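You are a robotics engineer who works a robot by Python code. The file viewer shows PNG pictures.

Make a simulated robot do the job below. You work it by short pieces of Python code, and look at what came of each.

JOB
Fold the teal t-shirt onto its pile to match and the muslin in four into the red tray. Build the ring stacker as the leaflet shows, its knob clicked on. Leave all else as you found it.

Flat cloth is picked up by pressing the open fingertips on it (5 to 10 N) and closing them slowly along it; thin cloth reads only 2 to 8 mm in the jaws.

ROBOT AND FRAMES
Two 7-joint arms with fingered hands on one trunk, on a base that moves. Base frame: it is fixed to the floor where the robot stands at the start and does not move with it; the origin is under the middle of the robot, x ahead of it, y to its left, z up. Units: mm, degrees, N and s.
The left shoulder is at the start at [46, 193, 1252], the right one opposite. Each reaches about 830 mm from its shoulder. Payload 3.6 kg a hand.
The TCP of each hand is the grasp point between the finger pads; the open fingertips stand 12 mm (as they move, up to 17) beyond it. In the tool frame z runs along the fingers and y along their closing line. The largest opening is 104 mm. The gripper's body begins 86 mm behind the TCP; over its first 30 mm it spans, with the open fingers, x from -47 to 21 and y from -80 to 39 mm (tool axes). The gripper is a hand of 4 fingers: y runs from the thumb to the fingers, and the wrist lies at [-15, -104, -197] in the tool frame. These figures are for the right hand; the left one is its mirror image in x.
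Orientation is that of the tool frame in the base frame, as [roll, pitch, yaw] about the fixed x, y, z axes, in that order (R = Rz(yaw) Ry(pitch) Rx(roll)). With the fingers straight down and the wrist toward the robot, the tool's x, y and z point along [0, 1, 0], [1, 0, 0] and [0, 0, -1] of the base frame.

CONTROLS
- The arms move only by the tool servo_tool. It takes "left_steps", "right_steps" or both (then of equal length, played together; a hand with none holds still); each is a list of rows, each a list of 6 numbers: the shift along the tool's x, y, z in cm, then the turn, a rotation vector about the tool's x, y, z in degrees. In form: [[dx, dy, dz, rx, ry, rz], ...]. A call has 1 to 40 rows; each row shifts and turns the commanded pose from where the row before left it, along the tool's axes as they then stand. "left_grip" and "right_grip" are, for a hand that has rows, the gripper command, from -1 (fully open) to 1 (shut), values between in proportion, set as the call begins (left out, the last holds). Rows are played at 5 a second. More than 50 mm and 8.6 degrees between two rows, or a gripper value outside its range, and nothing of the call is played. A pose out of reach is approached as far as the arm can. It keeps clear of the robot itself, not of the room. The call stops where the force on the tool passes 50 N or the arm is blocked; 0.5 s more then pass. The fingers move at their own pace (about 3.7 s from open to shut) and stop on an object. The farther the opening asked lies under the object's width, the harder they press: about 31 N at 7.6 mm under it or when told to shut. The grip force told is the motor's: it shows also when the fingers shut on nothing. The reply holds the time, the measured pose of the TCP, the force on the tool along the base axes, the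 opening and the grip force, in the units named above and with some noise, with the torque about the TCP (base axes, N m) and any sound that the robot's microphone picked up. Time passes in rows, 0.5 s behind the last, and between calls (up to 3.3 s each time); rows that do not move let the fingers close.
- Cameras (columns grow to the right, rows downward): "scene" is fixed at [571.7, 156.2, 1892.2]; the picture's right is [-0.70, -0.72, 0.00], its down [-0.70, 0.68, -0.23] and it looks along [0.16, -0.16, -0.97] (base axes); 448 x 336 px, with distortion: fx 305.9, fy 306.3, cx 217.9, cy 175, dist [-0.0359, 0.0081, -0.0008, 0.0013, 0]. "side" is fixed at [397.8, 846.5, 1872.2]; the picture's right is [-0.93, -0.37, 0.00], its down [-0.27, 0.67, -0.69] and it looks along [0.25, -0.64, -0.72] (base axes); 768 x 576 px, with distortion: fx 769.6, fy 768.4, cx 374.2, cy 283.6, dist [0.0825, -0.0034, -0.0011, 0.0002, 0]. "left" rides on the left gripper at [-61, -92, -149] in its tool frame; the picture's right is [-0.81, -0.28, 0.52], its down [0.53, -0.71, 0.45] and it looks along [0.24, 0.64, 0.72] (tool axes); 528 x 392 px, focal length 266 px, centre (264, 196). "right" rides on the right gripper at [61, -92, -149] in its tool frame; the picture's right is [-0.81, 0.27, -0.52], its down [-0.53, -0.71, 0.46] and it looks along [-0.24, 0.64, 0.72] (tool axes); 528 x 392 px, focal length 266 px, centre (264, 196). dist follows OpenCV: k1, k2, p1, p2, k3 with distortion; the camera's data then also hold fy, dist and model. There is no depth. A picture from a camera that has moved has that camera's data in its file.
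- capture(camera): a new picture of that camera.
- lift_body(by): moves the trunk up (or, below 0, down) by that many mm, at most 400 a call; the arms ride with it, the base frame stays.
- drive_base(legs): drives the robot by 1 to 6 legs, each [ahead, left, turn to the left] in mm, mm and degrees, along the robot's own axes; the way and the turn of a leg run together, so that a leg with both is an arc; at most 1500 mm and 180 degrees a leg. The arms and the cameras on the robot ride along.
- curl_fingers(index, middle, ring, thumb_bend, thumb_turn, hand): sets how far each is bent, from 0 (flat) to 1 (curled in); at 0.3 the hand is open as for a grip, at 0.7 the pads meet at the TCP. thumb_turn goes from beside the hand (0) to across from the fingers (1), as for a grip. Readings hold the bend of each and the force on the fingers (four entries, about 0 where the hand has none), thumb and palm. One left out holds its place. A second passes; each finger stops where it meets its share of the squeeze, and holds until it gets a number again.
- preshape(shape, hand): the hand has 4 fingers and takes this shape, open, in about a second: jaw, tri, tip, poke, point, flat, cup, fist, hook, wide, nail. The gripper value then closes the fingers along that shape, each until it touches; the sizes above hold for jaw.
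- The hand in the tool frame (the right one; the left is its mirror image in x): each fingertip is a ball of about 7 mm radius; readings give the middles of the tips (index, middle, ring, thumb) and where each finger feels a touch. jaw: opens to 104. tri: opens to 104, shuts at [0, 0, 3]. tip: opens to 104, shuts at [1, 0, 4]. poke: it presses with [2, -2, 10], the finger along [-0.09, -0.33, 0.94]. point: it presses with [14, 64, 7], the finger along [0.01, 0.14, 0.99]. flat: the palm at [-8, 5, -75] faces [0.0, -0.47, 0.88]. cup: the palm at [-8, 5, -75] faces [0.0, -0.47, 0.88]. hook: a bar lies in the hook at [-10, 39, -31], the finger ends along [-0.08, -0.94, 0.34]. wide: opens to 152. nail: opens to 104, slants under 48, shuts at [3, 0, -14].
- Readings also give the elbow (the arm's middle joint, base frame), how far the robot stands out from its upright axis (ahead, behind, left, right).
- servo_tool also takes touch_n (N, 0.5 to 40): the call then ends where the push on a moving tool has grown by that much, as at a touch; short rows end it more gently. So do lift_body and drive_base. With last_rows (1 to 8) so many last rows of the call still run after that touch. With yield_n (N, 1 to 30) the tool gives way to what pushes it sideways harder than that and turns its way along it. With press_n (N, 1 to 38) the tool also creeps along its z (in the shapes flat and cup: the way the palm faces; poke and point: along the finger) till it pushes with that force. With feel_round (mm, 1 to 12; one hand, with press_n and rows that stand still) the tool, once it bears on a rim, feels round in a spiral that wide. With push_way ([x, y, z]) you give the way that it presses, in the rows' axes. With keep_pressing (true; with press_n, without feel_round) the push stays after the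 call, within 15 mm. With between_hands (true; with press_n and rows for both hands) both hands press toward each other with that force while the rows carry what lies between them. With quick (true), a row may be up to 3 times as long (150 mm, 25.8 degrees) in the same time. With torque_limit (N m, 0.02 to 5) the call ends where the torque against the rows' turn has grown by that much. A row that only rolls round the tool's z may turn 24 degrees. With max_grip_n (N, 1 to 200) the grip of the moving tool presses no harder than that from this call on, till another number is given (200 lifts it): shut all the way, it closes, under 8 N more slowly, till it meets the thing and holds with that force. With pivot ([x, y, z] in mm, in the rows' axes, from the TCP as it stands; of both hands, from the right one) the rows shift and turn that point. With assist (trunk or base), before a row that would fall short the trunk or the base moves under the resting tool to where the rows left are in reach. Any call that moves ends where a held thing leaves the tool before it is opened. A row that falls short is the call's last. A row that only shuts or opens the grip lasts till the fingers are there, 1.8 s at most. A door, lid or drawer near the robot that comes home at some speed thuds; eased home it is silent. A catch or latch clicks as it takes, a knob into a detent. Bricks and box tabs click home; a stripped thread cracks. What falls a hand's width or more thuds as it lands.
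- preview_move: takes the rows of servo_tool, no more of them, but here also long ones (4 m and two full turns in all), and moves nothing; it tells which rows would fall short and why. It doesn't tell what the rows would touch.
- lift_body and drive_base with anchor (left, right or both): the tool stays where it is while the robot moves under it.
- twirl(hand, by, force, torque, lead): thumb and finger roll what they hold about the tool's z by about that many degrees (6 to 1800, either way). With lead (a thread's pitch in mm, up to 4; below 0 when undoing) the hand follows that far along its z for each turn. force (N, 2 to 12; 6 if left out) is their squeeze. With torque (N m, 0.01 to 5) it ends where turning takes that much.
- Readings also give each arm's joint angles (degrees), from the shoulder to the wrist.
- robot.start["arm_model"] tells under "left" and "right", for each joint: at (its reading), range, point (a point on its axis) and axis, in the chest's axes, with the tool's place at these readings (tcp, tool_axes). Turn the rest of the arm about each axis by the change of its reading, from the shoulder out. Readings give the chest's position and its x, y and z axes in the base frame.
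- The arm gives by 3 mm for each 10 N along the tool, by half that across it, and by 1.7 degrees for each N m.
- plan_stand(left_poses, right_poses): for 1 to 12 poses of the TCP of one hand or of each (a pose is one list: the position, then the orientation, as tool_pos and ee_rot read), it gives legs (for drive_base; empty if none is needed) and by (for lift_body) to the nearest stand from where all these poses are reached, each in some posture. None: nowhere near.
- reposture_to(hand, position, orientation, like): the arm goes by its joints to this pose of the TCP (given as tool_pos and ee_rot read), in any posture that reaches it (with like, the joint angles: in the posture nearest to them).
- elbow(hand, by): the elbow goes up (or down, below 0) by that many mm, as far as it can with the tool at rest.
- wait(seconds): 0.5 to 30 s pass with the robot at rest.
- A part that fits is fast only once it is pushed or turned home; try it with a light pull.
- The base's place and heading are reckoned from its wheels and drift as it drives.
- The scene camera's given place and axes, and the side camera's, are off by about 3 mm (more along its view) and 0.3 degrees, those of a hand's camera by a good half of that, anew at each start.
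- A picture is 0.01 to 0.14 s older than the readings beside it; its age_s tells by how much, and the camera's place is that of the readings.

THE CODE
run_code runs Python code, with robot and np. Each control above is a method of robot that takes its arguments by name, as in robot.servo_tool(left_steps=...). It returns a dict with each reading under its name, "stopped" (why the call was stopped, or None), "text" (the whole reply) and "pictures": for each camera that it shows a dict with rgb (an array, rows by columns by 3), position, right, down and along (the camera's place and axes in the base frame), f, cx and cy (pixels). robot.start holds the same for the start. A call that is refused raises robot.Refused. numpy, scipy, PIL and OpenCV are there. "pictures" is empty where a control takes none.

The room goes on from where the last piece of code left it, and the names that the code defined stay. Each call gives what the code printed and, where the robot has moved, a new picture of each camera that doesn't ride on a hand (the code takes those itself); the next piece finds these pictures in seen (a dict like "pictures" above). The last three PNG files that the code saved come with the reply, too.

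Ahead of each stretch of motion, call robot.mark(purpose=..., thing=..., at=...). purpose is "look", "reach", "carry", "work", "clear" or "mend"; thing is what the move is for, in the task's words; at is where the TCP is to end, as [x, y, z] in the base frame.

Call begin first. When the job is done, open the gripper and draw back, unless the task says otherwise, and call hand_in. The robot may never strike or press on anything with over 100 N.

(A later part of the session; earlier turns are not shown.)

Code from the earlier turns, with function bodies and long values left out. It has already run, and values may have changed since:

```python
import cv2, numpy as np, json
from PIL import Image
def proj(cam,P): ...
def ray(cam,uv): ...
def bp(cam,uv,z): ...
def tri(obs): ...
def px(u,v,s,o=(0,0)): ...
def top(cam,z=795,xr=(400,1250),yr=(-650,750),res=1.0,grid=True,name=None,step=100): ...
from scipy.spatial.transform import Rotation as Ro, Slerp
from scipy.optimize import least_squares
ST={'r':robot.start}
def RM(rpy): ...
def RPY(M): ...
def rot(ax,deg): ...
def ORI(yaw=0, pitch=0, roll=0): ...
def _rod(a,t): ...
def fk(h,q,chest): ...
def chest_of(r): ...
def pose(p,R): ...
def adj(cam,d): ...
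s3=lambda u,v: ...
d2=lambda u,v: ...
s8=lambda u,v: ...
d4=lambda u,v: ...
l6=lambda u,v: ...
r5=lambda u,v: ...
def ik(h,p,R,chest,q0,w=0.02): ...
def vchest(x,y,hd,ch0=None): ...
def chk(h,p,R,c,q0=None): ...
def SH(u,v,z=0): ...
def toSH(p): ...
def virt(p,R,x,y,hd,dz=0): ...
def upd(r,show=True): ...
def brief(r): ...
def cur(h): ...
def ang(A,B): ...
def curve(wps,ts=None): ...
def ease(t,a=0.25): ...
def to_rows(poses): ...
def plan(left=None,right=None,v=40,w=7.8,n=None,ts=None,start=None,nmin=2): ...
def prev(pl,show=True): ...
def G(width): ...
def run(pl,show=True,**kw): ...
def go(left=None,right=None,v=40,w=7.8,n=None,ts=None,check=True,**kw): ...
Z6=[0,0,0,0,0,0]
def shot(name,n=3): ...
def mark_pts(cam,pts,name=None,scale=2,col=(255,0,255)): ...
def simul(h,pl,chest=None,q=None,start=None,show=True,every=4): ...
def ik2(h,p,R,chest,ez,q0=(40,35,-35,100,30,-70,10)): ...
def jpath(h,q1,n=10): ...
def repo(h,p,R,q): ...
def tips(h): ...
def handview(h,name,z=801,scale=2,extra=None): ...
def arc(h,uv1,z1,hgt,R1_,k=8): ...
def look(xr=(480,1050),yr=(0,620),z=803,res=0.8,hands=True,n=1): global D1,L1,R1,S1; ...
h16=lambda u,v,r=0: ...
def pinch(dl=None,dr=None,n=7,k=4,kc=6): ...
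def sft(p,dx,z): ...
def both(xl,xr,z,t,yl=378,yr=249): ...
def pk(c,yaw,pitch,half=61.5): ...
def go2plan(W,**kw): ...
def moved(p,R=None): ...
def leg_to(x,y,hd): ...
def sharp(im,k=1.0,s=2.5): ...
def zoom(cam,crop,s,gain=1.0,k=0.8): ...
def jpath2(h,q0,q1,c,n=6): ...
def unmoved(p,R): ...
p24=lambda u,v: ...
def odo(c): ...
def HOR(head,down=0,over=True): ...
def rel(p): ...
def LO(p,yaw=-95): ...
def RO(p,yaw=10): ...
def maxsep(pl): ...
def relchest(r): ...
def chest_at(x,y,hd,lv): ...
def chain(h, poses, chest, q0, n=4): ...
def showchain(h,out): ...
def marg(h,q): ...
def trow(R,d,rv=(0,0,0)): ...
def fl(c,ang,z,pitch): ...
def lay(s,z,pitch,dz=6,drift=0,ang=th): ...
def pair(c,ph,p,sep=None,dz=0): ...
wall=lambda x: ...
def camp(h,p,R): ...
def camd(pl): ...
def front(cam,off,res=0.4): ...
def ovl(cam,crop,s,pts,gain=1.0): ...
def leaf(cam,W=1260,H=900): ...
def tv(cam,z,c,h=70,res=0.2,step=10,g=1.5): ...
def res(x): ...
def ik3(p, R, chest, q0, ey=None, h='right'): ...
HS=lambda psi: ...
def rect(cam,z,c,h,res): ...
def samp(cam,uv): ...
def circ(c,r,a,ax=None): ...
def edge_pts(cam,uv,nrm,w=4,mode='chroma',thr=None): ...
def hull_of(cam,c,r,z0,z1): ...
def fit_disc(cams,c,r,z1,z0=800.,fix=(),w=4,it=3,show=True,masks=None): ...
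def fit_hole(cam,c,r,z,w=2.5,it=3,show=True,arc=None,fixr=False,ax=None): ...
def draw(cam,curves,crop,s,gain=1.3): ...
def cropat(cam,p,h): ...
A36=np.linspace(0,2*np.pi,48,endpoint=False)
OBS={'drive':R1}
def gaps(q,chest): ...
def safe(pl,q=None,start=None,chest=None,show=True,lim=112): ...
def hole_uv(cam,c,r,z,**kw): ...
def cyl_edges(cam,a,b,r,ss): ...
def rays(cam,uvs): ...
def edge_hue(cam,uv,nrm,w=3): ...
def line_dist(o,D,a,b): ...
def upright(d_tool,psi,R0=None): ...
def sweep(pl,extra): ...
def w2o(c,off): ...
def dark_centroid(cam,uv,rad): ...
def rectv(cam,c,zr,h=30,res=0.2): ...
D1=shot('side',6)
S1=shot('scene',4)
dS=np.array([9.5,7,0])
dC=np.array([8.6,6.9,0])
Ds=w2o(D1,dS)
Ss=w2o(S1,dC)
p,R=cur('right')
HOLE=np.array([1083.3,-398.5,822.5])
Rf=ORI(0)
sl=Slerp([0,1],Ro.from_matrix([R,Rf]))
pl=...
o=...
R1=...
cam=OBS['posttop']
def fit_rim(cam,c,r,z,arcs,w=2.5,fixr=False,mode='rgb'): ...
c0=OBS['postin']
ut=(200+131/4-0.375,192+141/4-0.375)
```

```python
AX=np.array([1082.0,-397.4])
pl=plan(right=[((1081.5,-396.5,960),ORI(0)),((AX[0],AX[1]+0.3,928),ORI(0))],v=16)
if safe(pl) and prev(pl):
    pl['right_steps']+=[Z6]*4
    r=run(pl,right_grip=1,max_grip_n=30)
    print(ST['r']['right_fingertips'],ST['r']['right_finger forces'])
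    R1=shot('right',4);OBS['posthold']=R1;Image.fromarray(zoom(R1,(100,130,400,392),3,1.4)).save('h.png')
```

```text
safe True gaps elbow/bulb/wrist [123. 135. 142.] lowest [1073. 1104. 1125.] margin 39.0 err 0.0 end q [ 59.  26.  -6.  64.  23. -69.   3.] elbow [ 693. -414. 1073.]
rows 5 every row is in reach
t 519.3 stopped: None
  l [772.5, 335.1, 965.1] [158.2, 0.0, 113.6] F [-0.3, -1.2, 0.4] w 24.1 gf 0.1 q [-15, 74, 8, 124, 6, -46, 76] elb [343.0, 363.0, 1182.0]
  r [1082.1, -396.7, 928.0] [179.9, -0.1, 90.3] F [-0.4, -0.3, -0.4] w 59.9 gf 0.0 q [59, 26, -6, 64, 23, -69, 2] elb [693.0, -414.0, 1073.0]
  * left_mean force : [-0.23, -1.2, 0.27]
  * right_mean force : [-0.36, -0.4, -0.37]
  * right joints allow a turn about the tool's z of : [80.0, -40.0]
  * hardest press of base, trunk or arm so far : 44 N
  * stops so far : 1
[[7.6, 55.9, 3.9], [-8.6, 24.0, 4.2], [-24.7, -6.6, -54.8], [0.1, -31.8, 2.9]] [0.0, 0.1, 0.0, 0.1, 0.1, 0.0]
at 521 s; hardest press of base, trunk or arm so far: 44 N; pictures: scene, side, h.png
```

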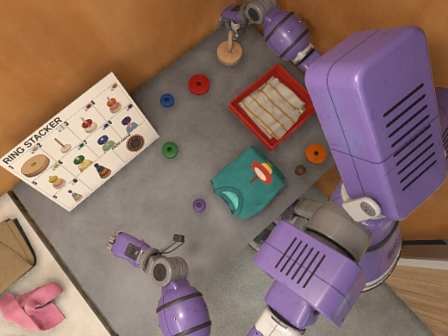

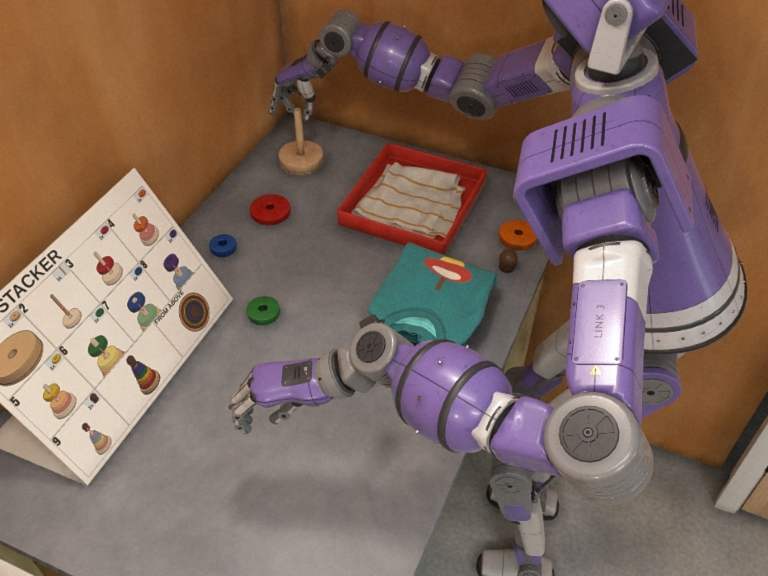

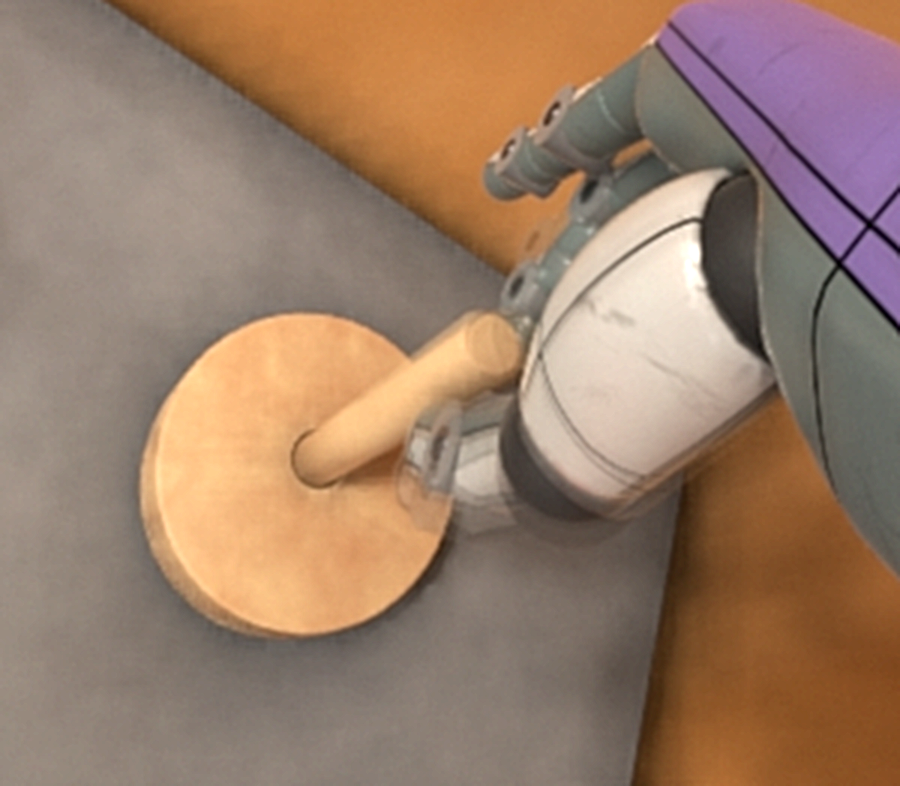

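```python
c=robot.capture(camera='right');print(c['text'][:1500] if 'text' in c else c.keys())
print(r['text'])
R1=shot('right',3);Image.fromarray(zoom(R1,(100,130,400,392),3,1.4)).save('h.png')
```

```text
taken
time: 519.3
left_tool_pos: [772.5, 335.1, 965.1]
left_ee_rot: [158.2, 0.0, 113.6]
left_wrist_force: [-0.3, -1.2, 0.4]
left_mean force: [-0.23, -1.2, 0.27]
left_torque: [0.12, 0.0, 0.13]
left_gripper_width: 24.1
left_finger_force: 0.1
left_shape: jaw
left_bend: [0.62, 0.62, 0.61, 0.61, 1.0]
left_finger forces: [0.0, 0.1, 0.0, 0.1, 0.1, 0.0]
left_fingertips: [[-6.1, 17.6, 4.0], [11.2, 17.7, 2.9], [27.9, 19.2, 0.0], [-0.3, -19.9, 2.8]]
left_joint angles: [-14.7, 74.5, 8.1, 124.1, 6.4, -46.5, 76.5]
left_elbow: [343.0, 363.0, 1182.0]
right_tool_pos: [1082.1, -396.7, 928.0]
right_ee_rot: [179.9, -0.1, 90.3]
right_wrist_force: [-0.4, -0.3, -0.4]
right_mean force: [-0.36, -0.4, -0.37]
right_torque: [0.05, -0.08, 0.0]
right_gripper_width: 59.9
right_finger_force: 0.0
right_shape: tri
right_bend: [0.32, 0.57, 0.95, 0.49, 1.0]
right_finger forces: [0.0, 0.1, 0.0, 0.1, 0.1, 0.0]
right_fingertips: [[7.6, 55.9, 3.9], [-8.6, 24.0, 4.2], [-24.7, -6.6, -54.8], [0.1, -31.8, 2.9]]
right_joint angles: [58.7, 26.2, -6.1, 64.4, 23.0, -68.6, 2.5]
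right_elbow: [693.0, -414.0, 1073.0]
right joints allow a turn about the tool's z of: [80.0, -40.0]
trunk travel left (down, up): [-489.0, 47.0]
robot x, y, heading: [397.4, -128.1, 8.7]
stands out: [700.0, 260.0, 570.0, 430.0]
chest position: [418.0, -125.7, 1271.1]
chest axes: [[0.943, 0.148, -0.2979], [-0.155, 0.9879, 0.0], [0.2943, 0.0462, 0.9546]]
hardest press of base, trunk or arm so far: 44 N
stops so far: 1
at 521 s; hardest press of base, trunk or arm so far: 44 N; pictures: h.png
```

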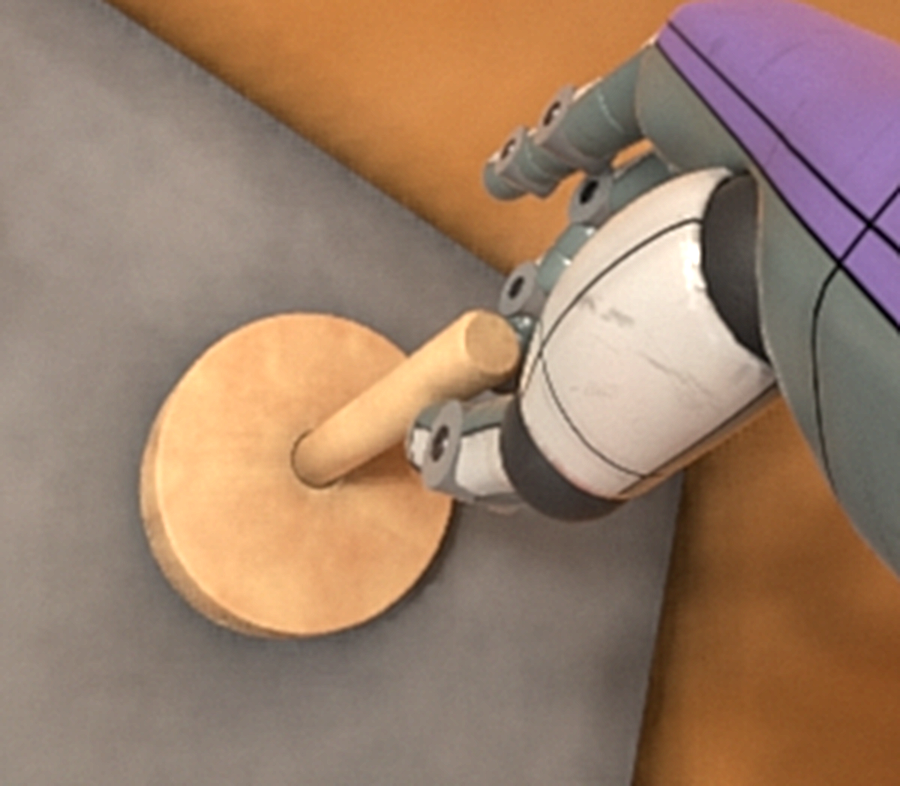

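```python
robot.mark(purpose='mend',thing='ring stacker post (index finger did not close)',at=[1082,-397,928])
r=upd(robot.servo_tool(right_steps=[Z6],right_grip=G(34)))
print(ST['r']['right_fingertips'],ST['r']['right_finger forces'],ST['r']['right_bend'])
R1=shot('right',1);Image.fromarray(zoom(R1,(100,130,400,392),3,1.4)).save('h.png')
```

```text
t 521.3 stopped: None
  l [772.5, 335.1, 965.1] [158.2, 0.0, 113.6] F [0.0, -1.4, 0.2] w 24.1 gf 0.1 q [-15, 74, 8, 124, 6, -46, 76] elb [343.0, 363.0, 1182.0]
  r [1082.1, -396.7, 928.0] [179.9, -0.1, 90.3] F [-0.4, -0.3, -0.4] w 32.4 gf 0.0 q [59, 26, -6, 64, 23, -69, 2] elb [693.0, -414.0, 1073.0]
  * left_mean force : [-0.21, -1.18, 0.29]
  * right_mean force : [-0.4, -0.36, -0.32]
  * right joints allow a turn about the tool's z of : [80.0, -40.0]
  * hardest press of base, trunk or arm so far : 44 N
  * stops so far : 1
[[8.2, 27.1, 5.0], [-8.6, 24.0, 4.2], [-24.7, -6.6, -54.8], [0.1, -23.3, 2.9]] [0.0, 0.0, 0.1, 0.0, 0.0, 0.0] [0.53, 0.57, 0.95, 0.57, 1.0]
at 522 s; hardest press of base, trunk or arm so far: 44 N; pictures: scene, side, h.png
```

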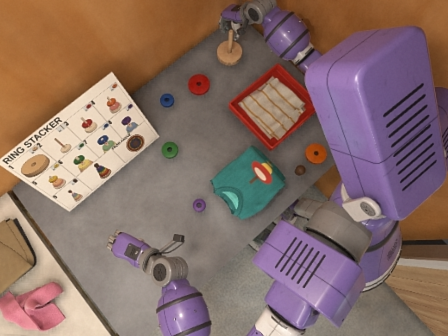

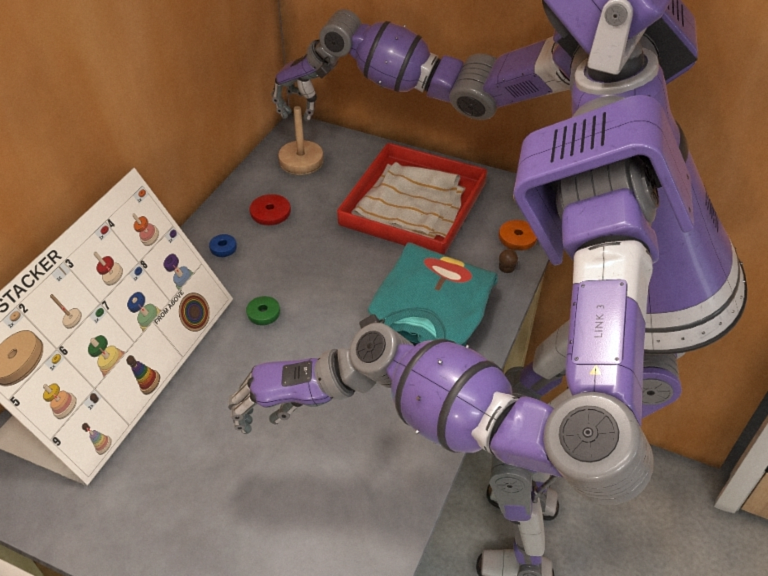

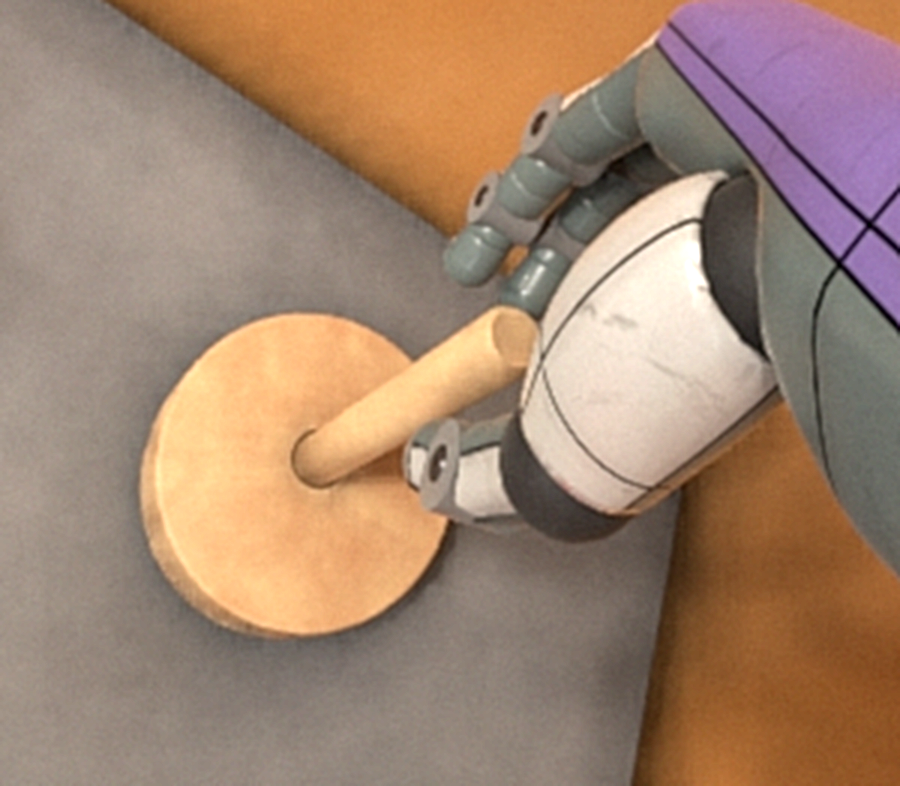

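```python
robot.mark(purpose='reach',thing='ring stacker post (its top)',at=[1082,-397,928])
r=upd(robot.servo_tool(right_steps=[Z6]*2,right_grip=1))
print(ST['r']['right_fingertips'],ST['r']['right_finger forces'],ST['r']['right_bend'],ST['r']['right_torque'])
R1=shot('right',3);OBS['posthold']=R1;D1=shot('side',3);Ds=w2o(D1,dS)
Image.fromarray(np.hstack([zoom(R1,(150,150,350,350),4,1.4)]+[rectv(c,[*AX,0],(800,960),h=30,res=0.2)[0] for c in (R1,Ds)])).save('h.png')
```

```text
t 523.8 stopped: None
  l [772.5, 335.1, 965.1] [158.2, 0.0, 113.6] F [-0.3, -1.1, 0.4] w 24.1 gf 0.1 q [-15, 74, 8, 124, 6, -46, 76] elb [343.0, 363.0, 1182.0]
  r [1082.1, -396.7, 927.9] [179.9, -0.1, 90.3] F [-0.3, -0.2, -0.2] w 2.2 gf 0.1 q [59, 26, -6, 64, 23, -69, 2] elb [693.0, -414.0, 1073.0]
  * left_mean force : [-0.21, -1.16, 0.25]
  * right_mean force : [-0.33, -0.38, -0.24]
  * right joints allow a turn about the tool's z of : [80.0, -40.0]
  * hardest press of base, trunk or arm so far : 44 N
  * stops so far : 1
[[5.6, 2.8, 2.3], [-9.2, 1.2, -0.3], [-25.1, -5.5, -63.0], [-0.5, -4.8, -0.6]] [0.0, 0.1, 0.0, 0.1, 0.0, 0.1] [0.71, 0.73, 1.0, 0.68, 1.0] [0.04, -0.04, -0.01]
at 524 s; hardest press of base, trunk or arm so far: 44 N; pictures: scene, side, h.png
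```

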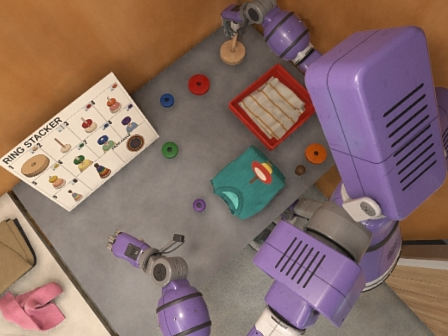

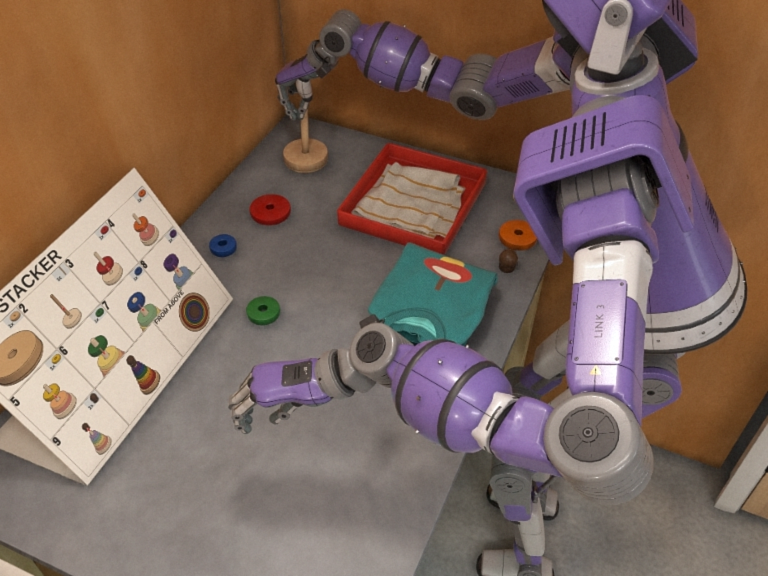

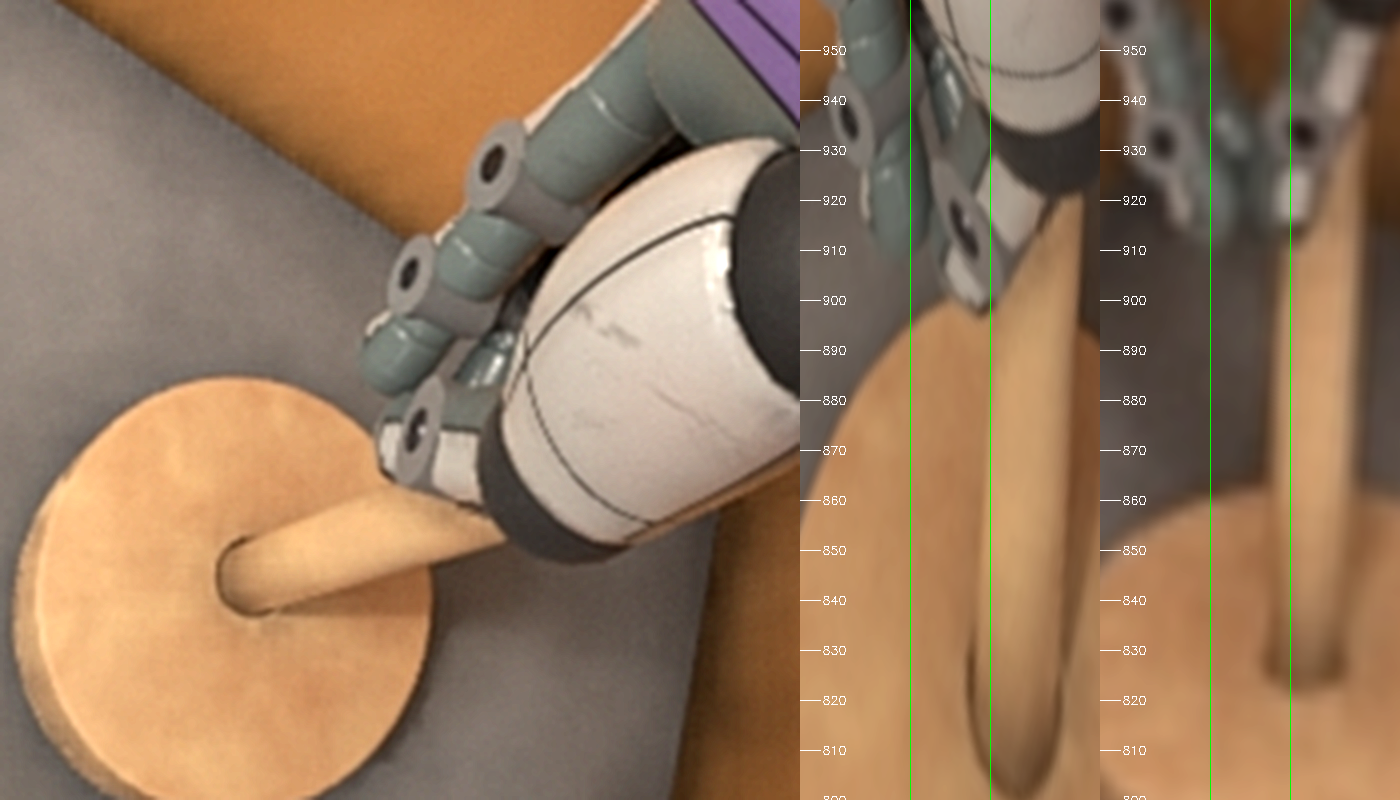

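```python
robot.mark(purpose='mend',thing='ring stacker post (missed its top)',at=[1076,-400,962])
p,R=cur('right')
pl=plan(right=[(p+[3,5,12],R),((1076,-399,962),ORI(0))],v=14)
if safe(pl):
    r=run(pl)
    if not r['stopped']: r=upd(robot.servo_tool(right_steps=[Z6],right_grip=G(36)))
    print(ST['r']['right_fingertips'])
    cam=shot('right',5);OBS['posttop2']=cam;D1=shot('side',3);Ds=w2o(D1,dS)
    Image.fromarray(np.hstack([np.clip(top(cam,z=822.5,xr=(1015,1135),yr=(-468,-348),res=0.15,step=10)*1.3,0,255).astype(np.uint8),np.clip(top(cam,z=940.5,xr=(1044,1104),yr=(-438,-378),res=0.075,step=5)*1.3,0,255).astype(np.uint8)])).save('t2.png')
    Image.fromarray(np.hstack([zoom(cam,(130,170,330,370),4,1.4)]+[rectv(c,[1075,-408,0],(800,960),h=30,res=0.2)[0] for c in (cam,Ds)])).save('h.png')
```

```text
safe True gaps elbow/bulb/wrist [121. 132. 139.] lowest [1075. 1108. 1130.] margin 39.0 err 0.0 end q [ 59.  28.  -6.  70.  23. -75.   4.] elbow [ 694. -421. 1078.]
t 525.0 stopped: stopped in row 3 (right hand): the held thing left the tool; the commanded pose is now the measured one
  l [772.3, 335.0, 965.2] [158.1, 0.0, 113.6] F [-0.2, -1.1, 0.4] w 24.1 gf 0.0 q [-15, 74, 8, 124, 6, -46, 76] elb [343.0, 363.0, 1182.0]
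  r [1081.4, -394.3, 954.5] [179.8, -0.1, 90.3] F [-0.5, 0.0, -0.2] w 0.0 gf 29.8 q [60, 27, -6, 68, 23, -73, 4] elb [696.0, -416.0, 1079.0]
  * right joints allow a turn about the tool's z of : [80.0, -50.0]
  * hardest press of base, trunk or arm so far : 44 N
  * stops so far : 1
  * stopped in row 3 (right hand) : the held thing left the tool; the commanded pose is now the measured one
[[8.8, 0.8, 3.2], [-8.4, -2.9, 0.8], [-24.4, -6.9, -61.7], [0.8, 2.8, -0.3]]
at 526 s; hardest press of base, trunk or arm so far: 44 N; pictures: scene, side, t2.png, h.png
```

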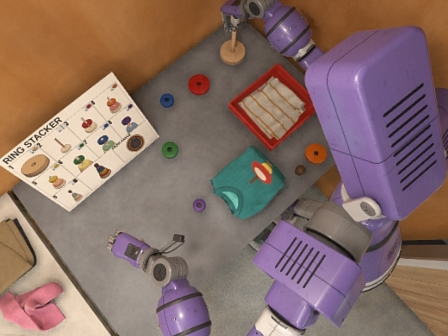

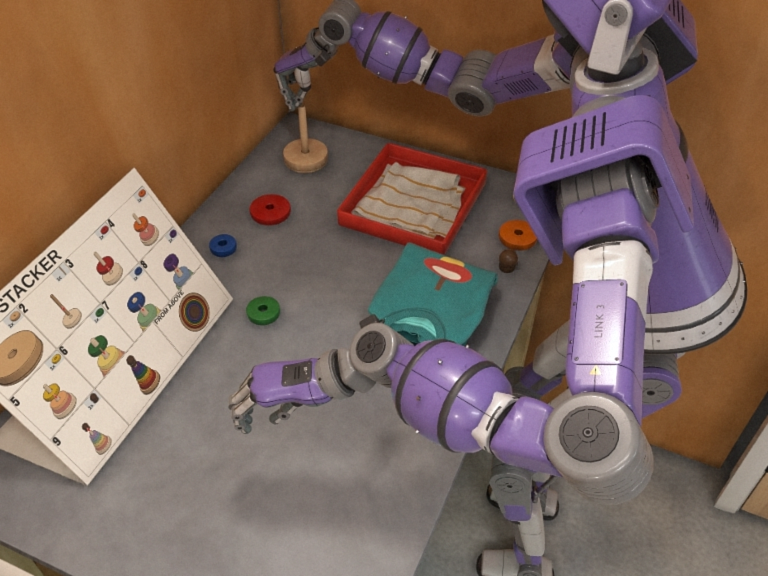

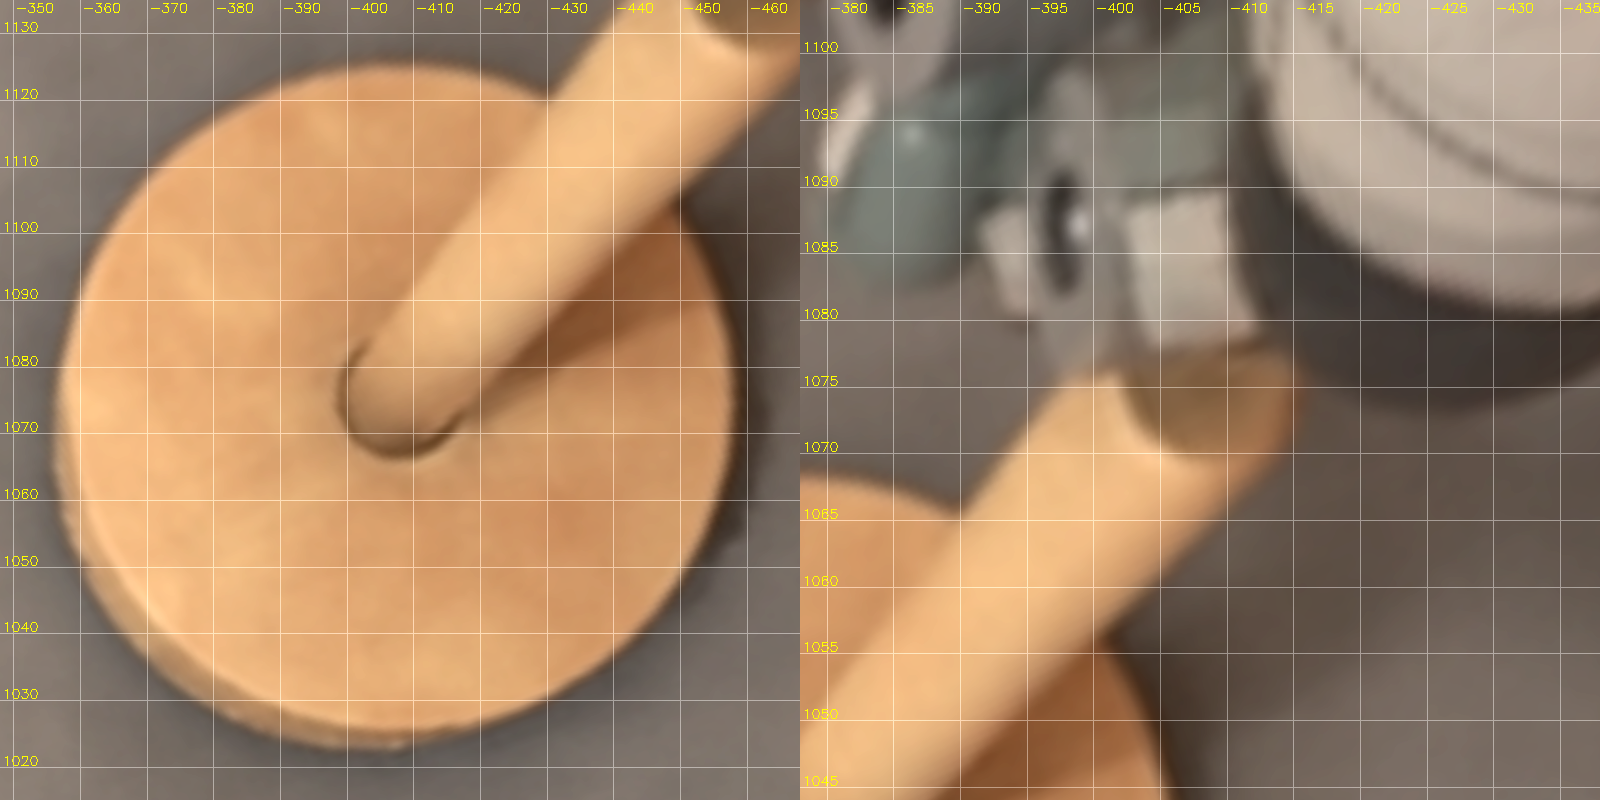

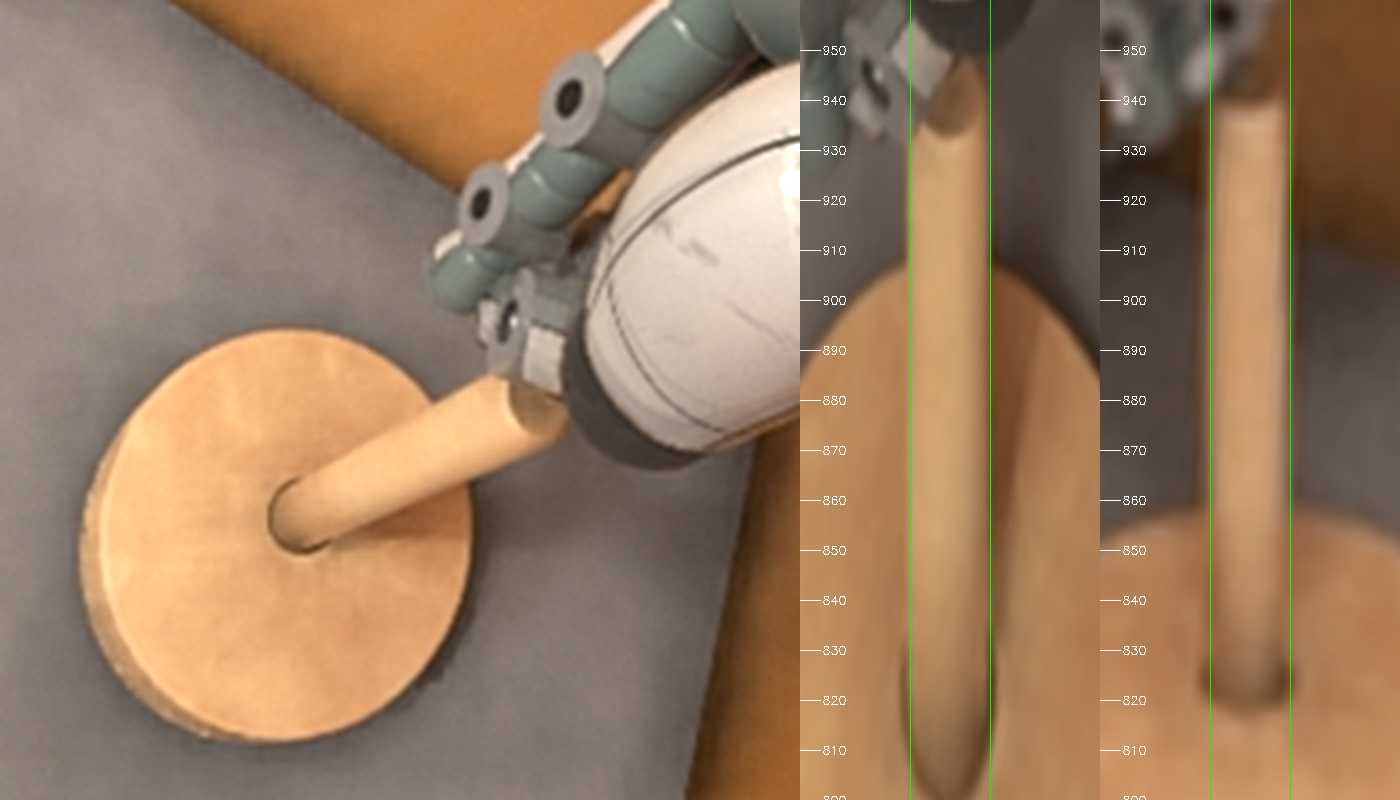

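```python
AX=np.array([1075.7,-408.2])
robot.mark(purpose='reach',thing='ring stacker post (its top)',at=[1074,-408,928])
p,R=cur('right')
a=plan(right=[((AX[0]-2,AX[1]+0.2,957),ORI(0))],n=6);b=plan(right=[((AX[0]-2,AX[1]+0.2,928),ORI(0))],n=4,start={'right':(np.array([AX[0]-2,AX[1]+0.2,957]),ORI(0))})
pl={'right_steps':a['right_steps']+b['right_steps']}
if safe(pl,lim=108) and prev(pl):
    r=run(pl,right_grip=G(34))
    print(ST['r']['right_fingertips'])
    cam=shot('right',3);OBS['posttop3']=cam;p,R=cur('right')
    t0=fit_rim(cam,AX,7.2,940,[(-100,50)]);print(t0.round(2),'in tool',(R.T@(np.r_[t0[:2],940]-p)).round(1))
    Image.fromarray(np.hstack([zoom(cam,(150,150,350,350),4,1.4),np.clip(top(cam,z=940,xr=(1046,1106),yr=(-438,-378),res=0.075,step=5)*1.3,0,255).astype(np.uint8)])).save('h.png')
```

```text
safe True gaps elbow/bulb/wrist [116. 125. 130.] lowest [1069. 1103. 1125.] margin 41.0 err 0.0 end q [ 57.  27.  -5.  67.  24. -69.   2.] elbow [ 685. -422. 1069.]
rows 10 every row is in reach
t 528.6 stopped: None
  l [772.5, 335.1, 965.1] [158.2, 0.0, 113.6] F [-0.2, -1.0, 0.2] w 24.1 gf 0.0 q [-15, 74, 8, 124, 6, -46, 76] elb [343.0, 363.0, 1182.0]
  r [1073.9, -407.6, 927.5] [180.0, -0.1, 89.8] F [-0.6, -0.4, -0.6] w 36.4 gf 0.2 q [57, 27, -5, 67, 24, -69, 2] elb [685.0, -422.0, 1069.0]
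  * right joints allow a turn about the tool's z of : [80.0, -50.0]
  * hardest press of base, trunk or arm so far : 44 N
  * stops so far : 1
[[8.6, 23.7, 4.5], [-8.7, 24.3, 4.1], [-24.1, -6.8, -56.0], [-0.1, -24.9, 2.8]]
[1073.97 -408.58    8.57] in tool [ -1.    0.1 -12.5]
at 529 s; hardest press of base, trunk or arm so far: 44 N; pictures: scene, side, h.png
```

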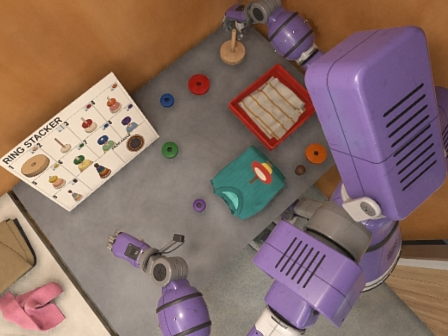

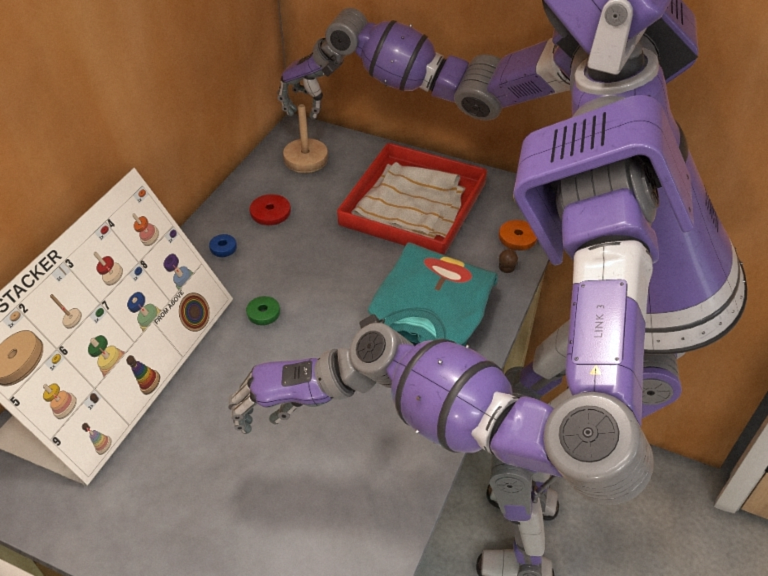

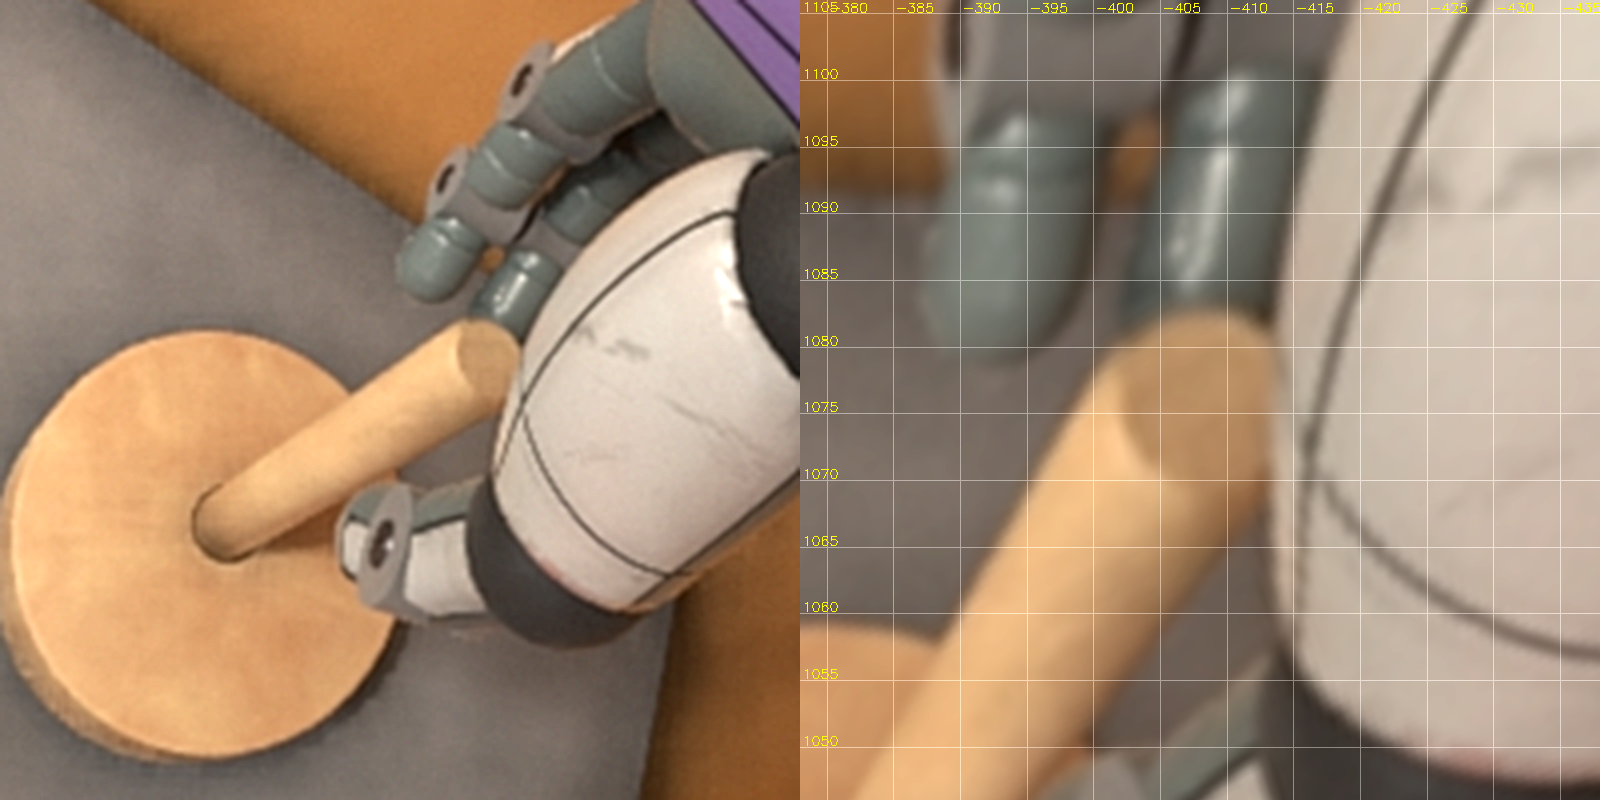

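```python
def ball(cam,c,r=7):
    v=np.array(c)-cam['position'];return circ(c,r,A36,v)
T=tips('right');cam=OBS['posttop3']
Image.fromarray(draw(cam,[ball(cam,T[i]) for i in (0,1,3)]+[T[[0,1,3]]],np.array([215,190,315,310]),10,1.3)).save('z.png')
```

```text
at 529 s; hardest press of base, trunk or arm so far: 44 N; pictures: z.png
```

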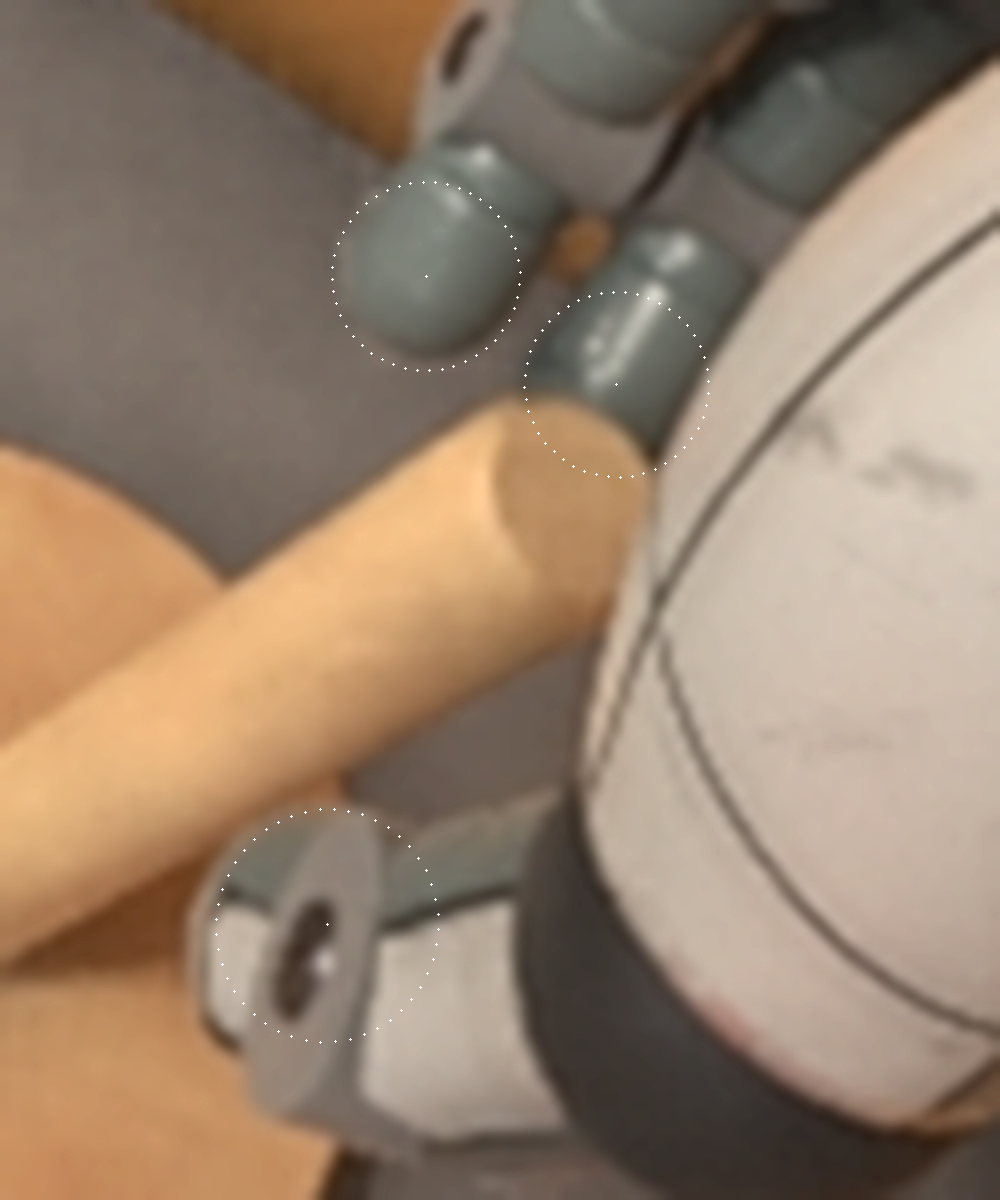

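```python
p,R=cur('right')
r=upd(robot.servo_tool(right_steps=[trow(R,[0.3,-0.6,0])]+[Z6]*4,right_grip=1,max_grip_n=30))
print(ST['r']['right_fingertips'],ST['r']['right_finger forces'],ST['r']['right_bend'],ST['r']['right_torque'])
R1=shot('right',3);OBS['posthold']=R1;D1=shot('side',3);Ds=w2o(D1,dS)
Image.fromarray(np.hstack([zoom(R1,(150,150,350,350),4,1.4)]+[rectv(c,[*AX,0],(800,960),h=30,res=0.2)[0] for c in (R1,Ds)])).save('h.png')
```

```text
t 531.5 stopped: None
  l [772.4, 335.1, 965.1] [158.2, 0.0, 113.6] F [-0.2, -1.1, 0.2] w 24.1 gf 0.1 q [-15, 74, 8, 124, 6, -46, 76] elb [343.0, 363.0, 1182.0]
  r [1074.1, -408.7, 928.3] [179.9, -0.1, 89.8] F [-0.5, -0.4, 0.3] w 2.0 gf 13.2 q [57, 28, -5, 67, 24, -69, 2] elb [686.0, -422.0, 1069.0]
  * left_mean force : [-0.13, -1.11, 0.25]
  * right_mean force : [-0.37, -0.33, 0.32]
  * right_touch : [[8.6, 8.8, 5.2], None, None, [1.0, -5.1, 2.7]]
  * right joints allow a turn about the tool's z of : [80.0, -50.0]
  * hardest press of base, trunk or arm so far : 44 N
  * stops so far : 1
[[11.2, 12.6, 5.3], [-9.0, -3.0, -0.5], [-25.1, -4.3, -66.0], [-0.2, -9.5, 2.8]] [10.8, 0.1, 0.0, 0.0, 12.9, 0.1] [0.64, 0.73, 1.0, 0.67, 1.0] [0.02, -0.09, -0.02]
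at 531 s; hardest press of base, trunk or arm so far: 44 N; pictures: scene, side, h.png
```

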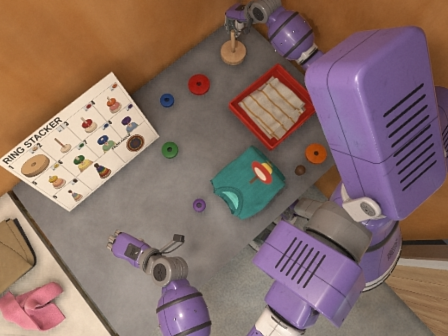

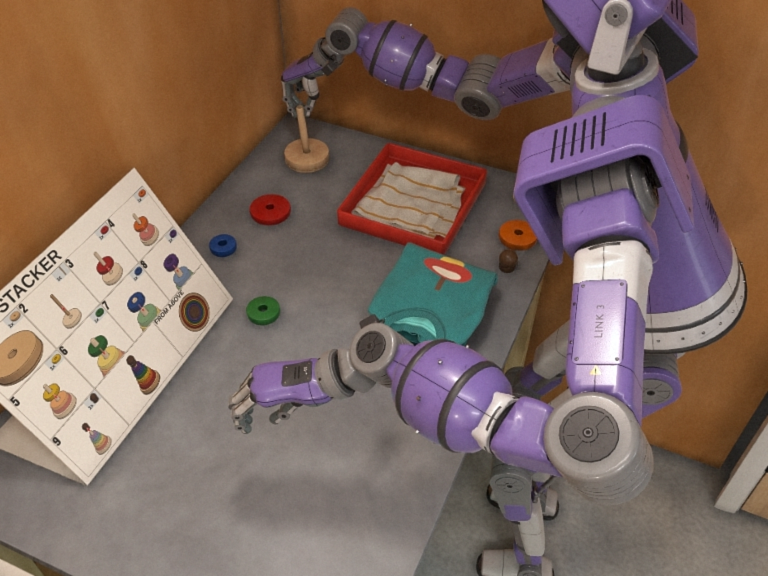

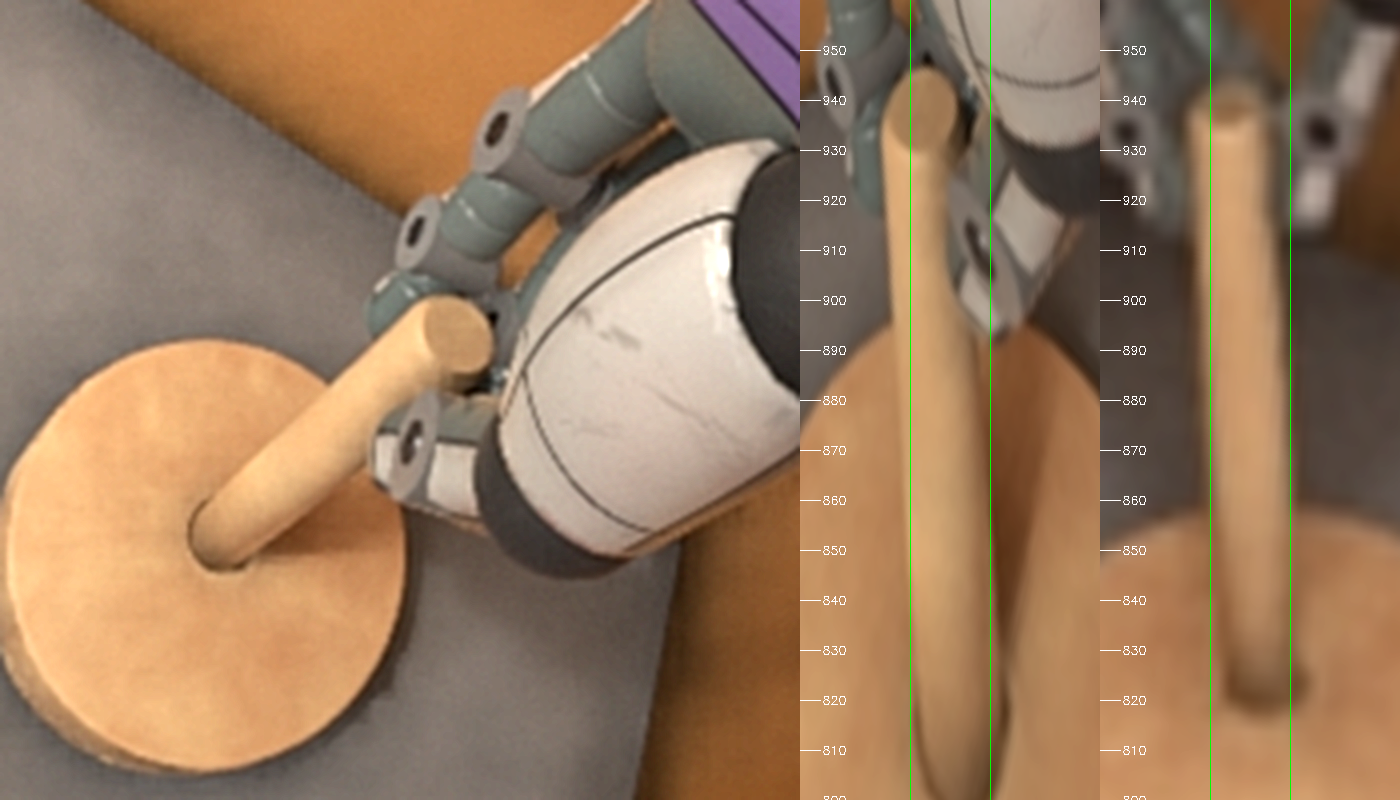

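```python
cam=OBS['posthold'];xb=fit_rim(cam,(1072.5,-408.5),50,822.5,[(-100,-62),(-10,80),(200,262)],fixr=False);print('base',xb.round(2))
p,R=cur('right');T=tips('right');mid=(T[0]+T[3])/2;print(mid.round(1))
d=np.r_[xb[:2]-mid[:2],0];print(d.round(1))
robot.mark(purpose='work',thing='ring stacker post (press it home)',at=[float(v) for v in (p+d-[0,0,3]).round()])
if np.linalg.norm(d)<9:
    r=upd(robot.servo_tool(right_steps=[trow(R,d/2)]*2+[trow(R,[0,0,-1.5])]*2+[Z6]*5,press_n=14));print(r['text'][-420:])
    print(ST['r']['right_fingertips'],ST['r']['right_finger forces'],ST['r']['right_torque'])
    R1=shot('right',3);OBS['postpress']=R1;D1=shot('side',3);Ds=w2o(D1,dS)
    Image.fromarray(np.hstack([zoom(R1,(150,150,350,350),4,1.4)]+[rectv(c,[*xb[:2],0],(800,960),h=30,res=0.2)[0] for c in (R1,Ds)])).save('h.png')
```

```text
base [1072.76 -409.25   49.9 ]
[1075.7 -403.2  924.3]
[-2.9 -6.   0. ]
t 533.1 stopped: stopped in row 6 (right hand): the held thing left the tool; the commanded pose is now the measured one
  l [772.5, 335.0, 965.1] [158.2, 0.0, 113.6] F [-0.4, -0.9, 0.2] w 24.1 gf 0.1 q [-15, 74, 8, 124, 6, -46, 76] elb [343.0, 363.0, 1182.0]
  r [1071.6, -414.6, 912.1] [180.0, -0.1, 89.8] F [-0.4, -1.0, -0.5] w 0.0 gf 30.0 q [56, 28, -4, 65, 24, -67, 2] elb [681.0, -423.0, 1065.0]
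  * left_mean force : [-0.32, -0.96, 0.22]
  * right_mean force : [-0.19, -0.22, -0.43]
  * right joints allow a turn about the tool's z of : [80.0, -50.0]
  * hardest press of base, trunk or arm so far : 44 N
  * stops so far : 1
  * stopped in row 6 (right hand) : the held thing left the tool; the commanded pose is now the measured one
unk travel left (down, up): [-489.0, 47.0]
robot x, y, heading: [397.4, -128.2, 8.7]
stands out: [660.0, 260.0, 570.0, 440.0]
chest position: [418.0, -125.8, 1271.1]
chest axes: [[0.943, 0.148, -0.298], [-0.155, 0.9879, 0.0], [0.2944, 0.0461, 0.9546]]
hardest press of base, trunk or arm so far: 44 N
stops so far: 1
stopped in row 6 (right hand): the held thing left the tool; the commanded pose is now the measured one
[[10.1, 2.7, 3.0], [-9.6, -9.7, -4.6], [-25.1, -4.3, -66.0], [0.6, 5.1, -1.7]] [0.0, 0.1, 0.0, 0.0, 0.1, 0.1] [0.09, -0.15, 0.01]
at 533 s; hardest press of base, trunk or arm so far: 44 N; pictures: scene, side, h.png
```

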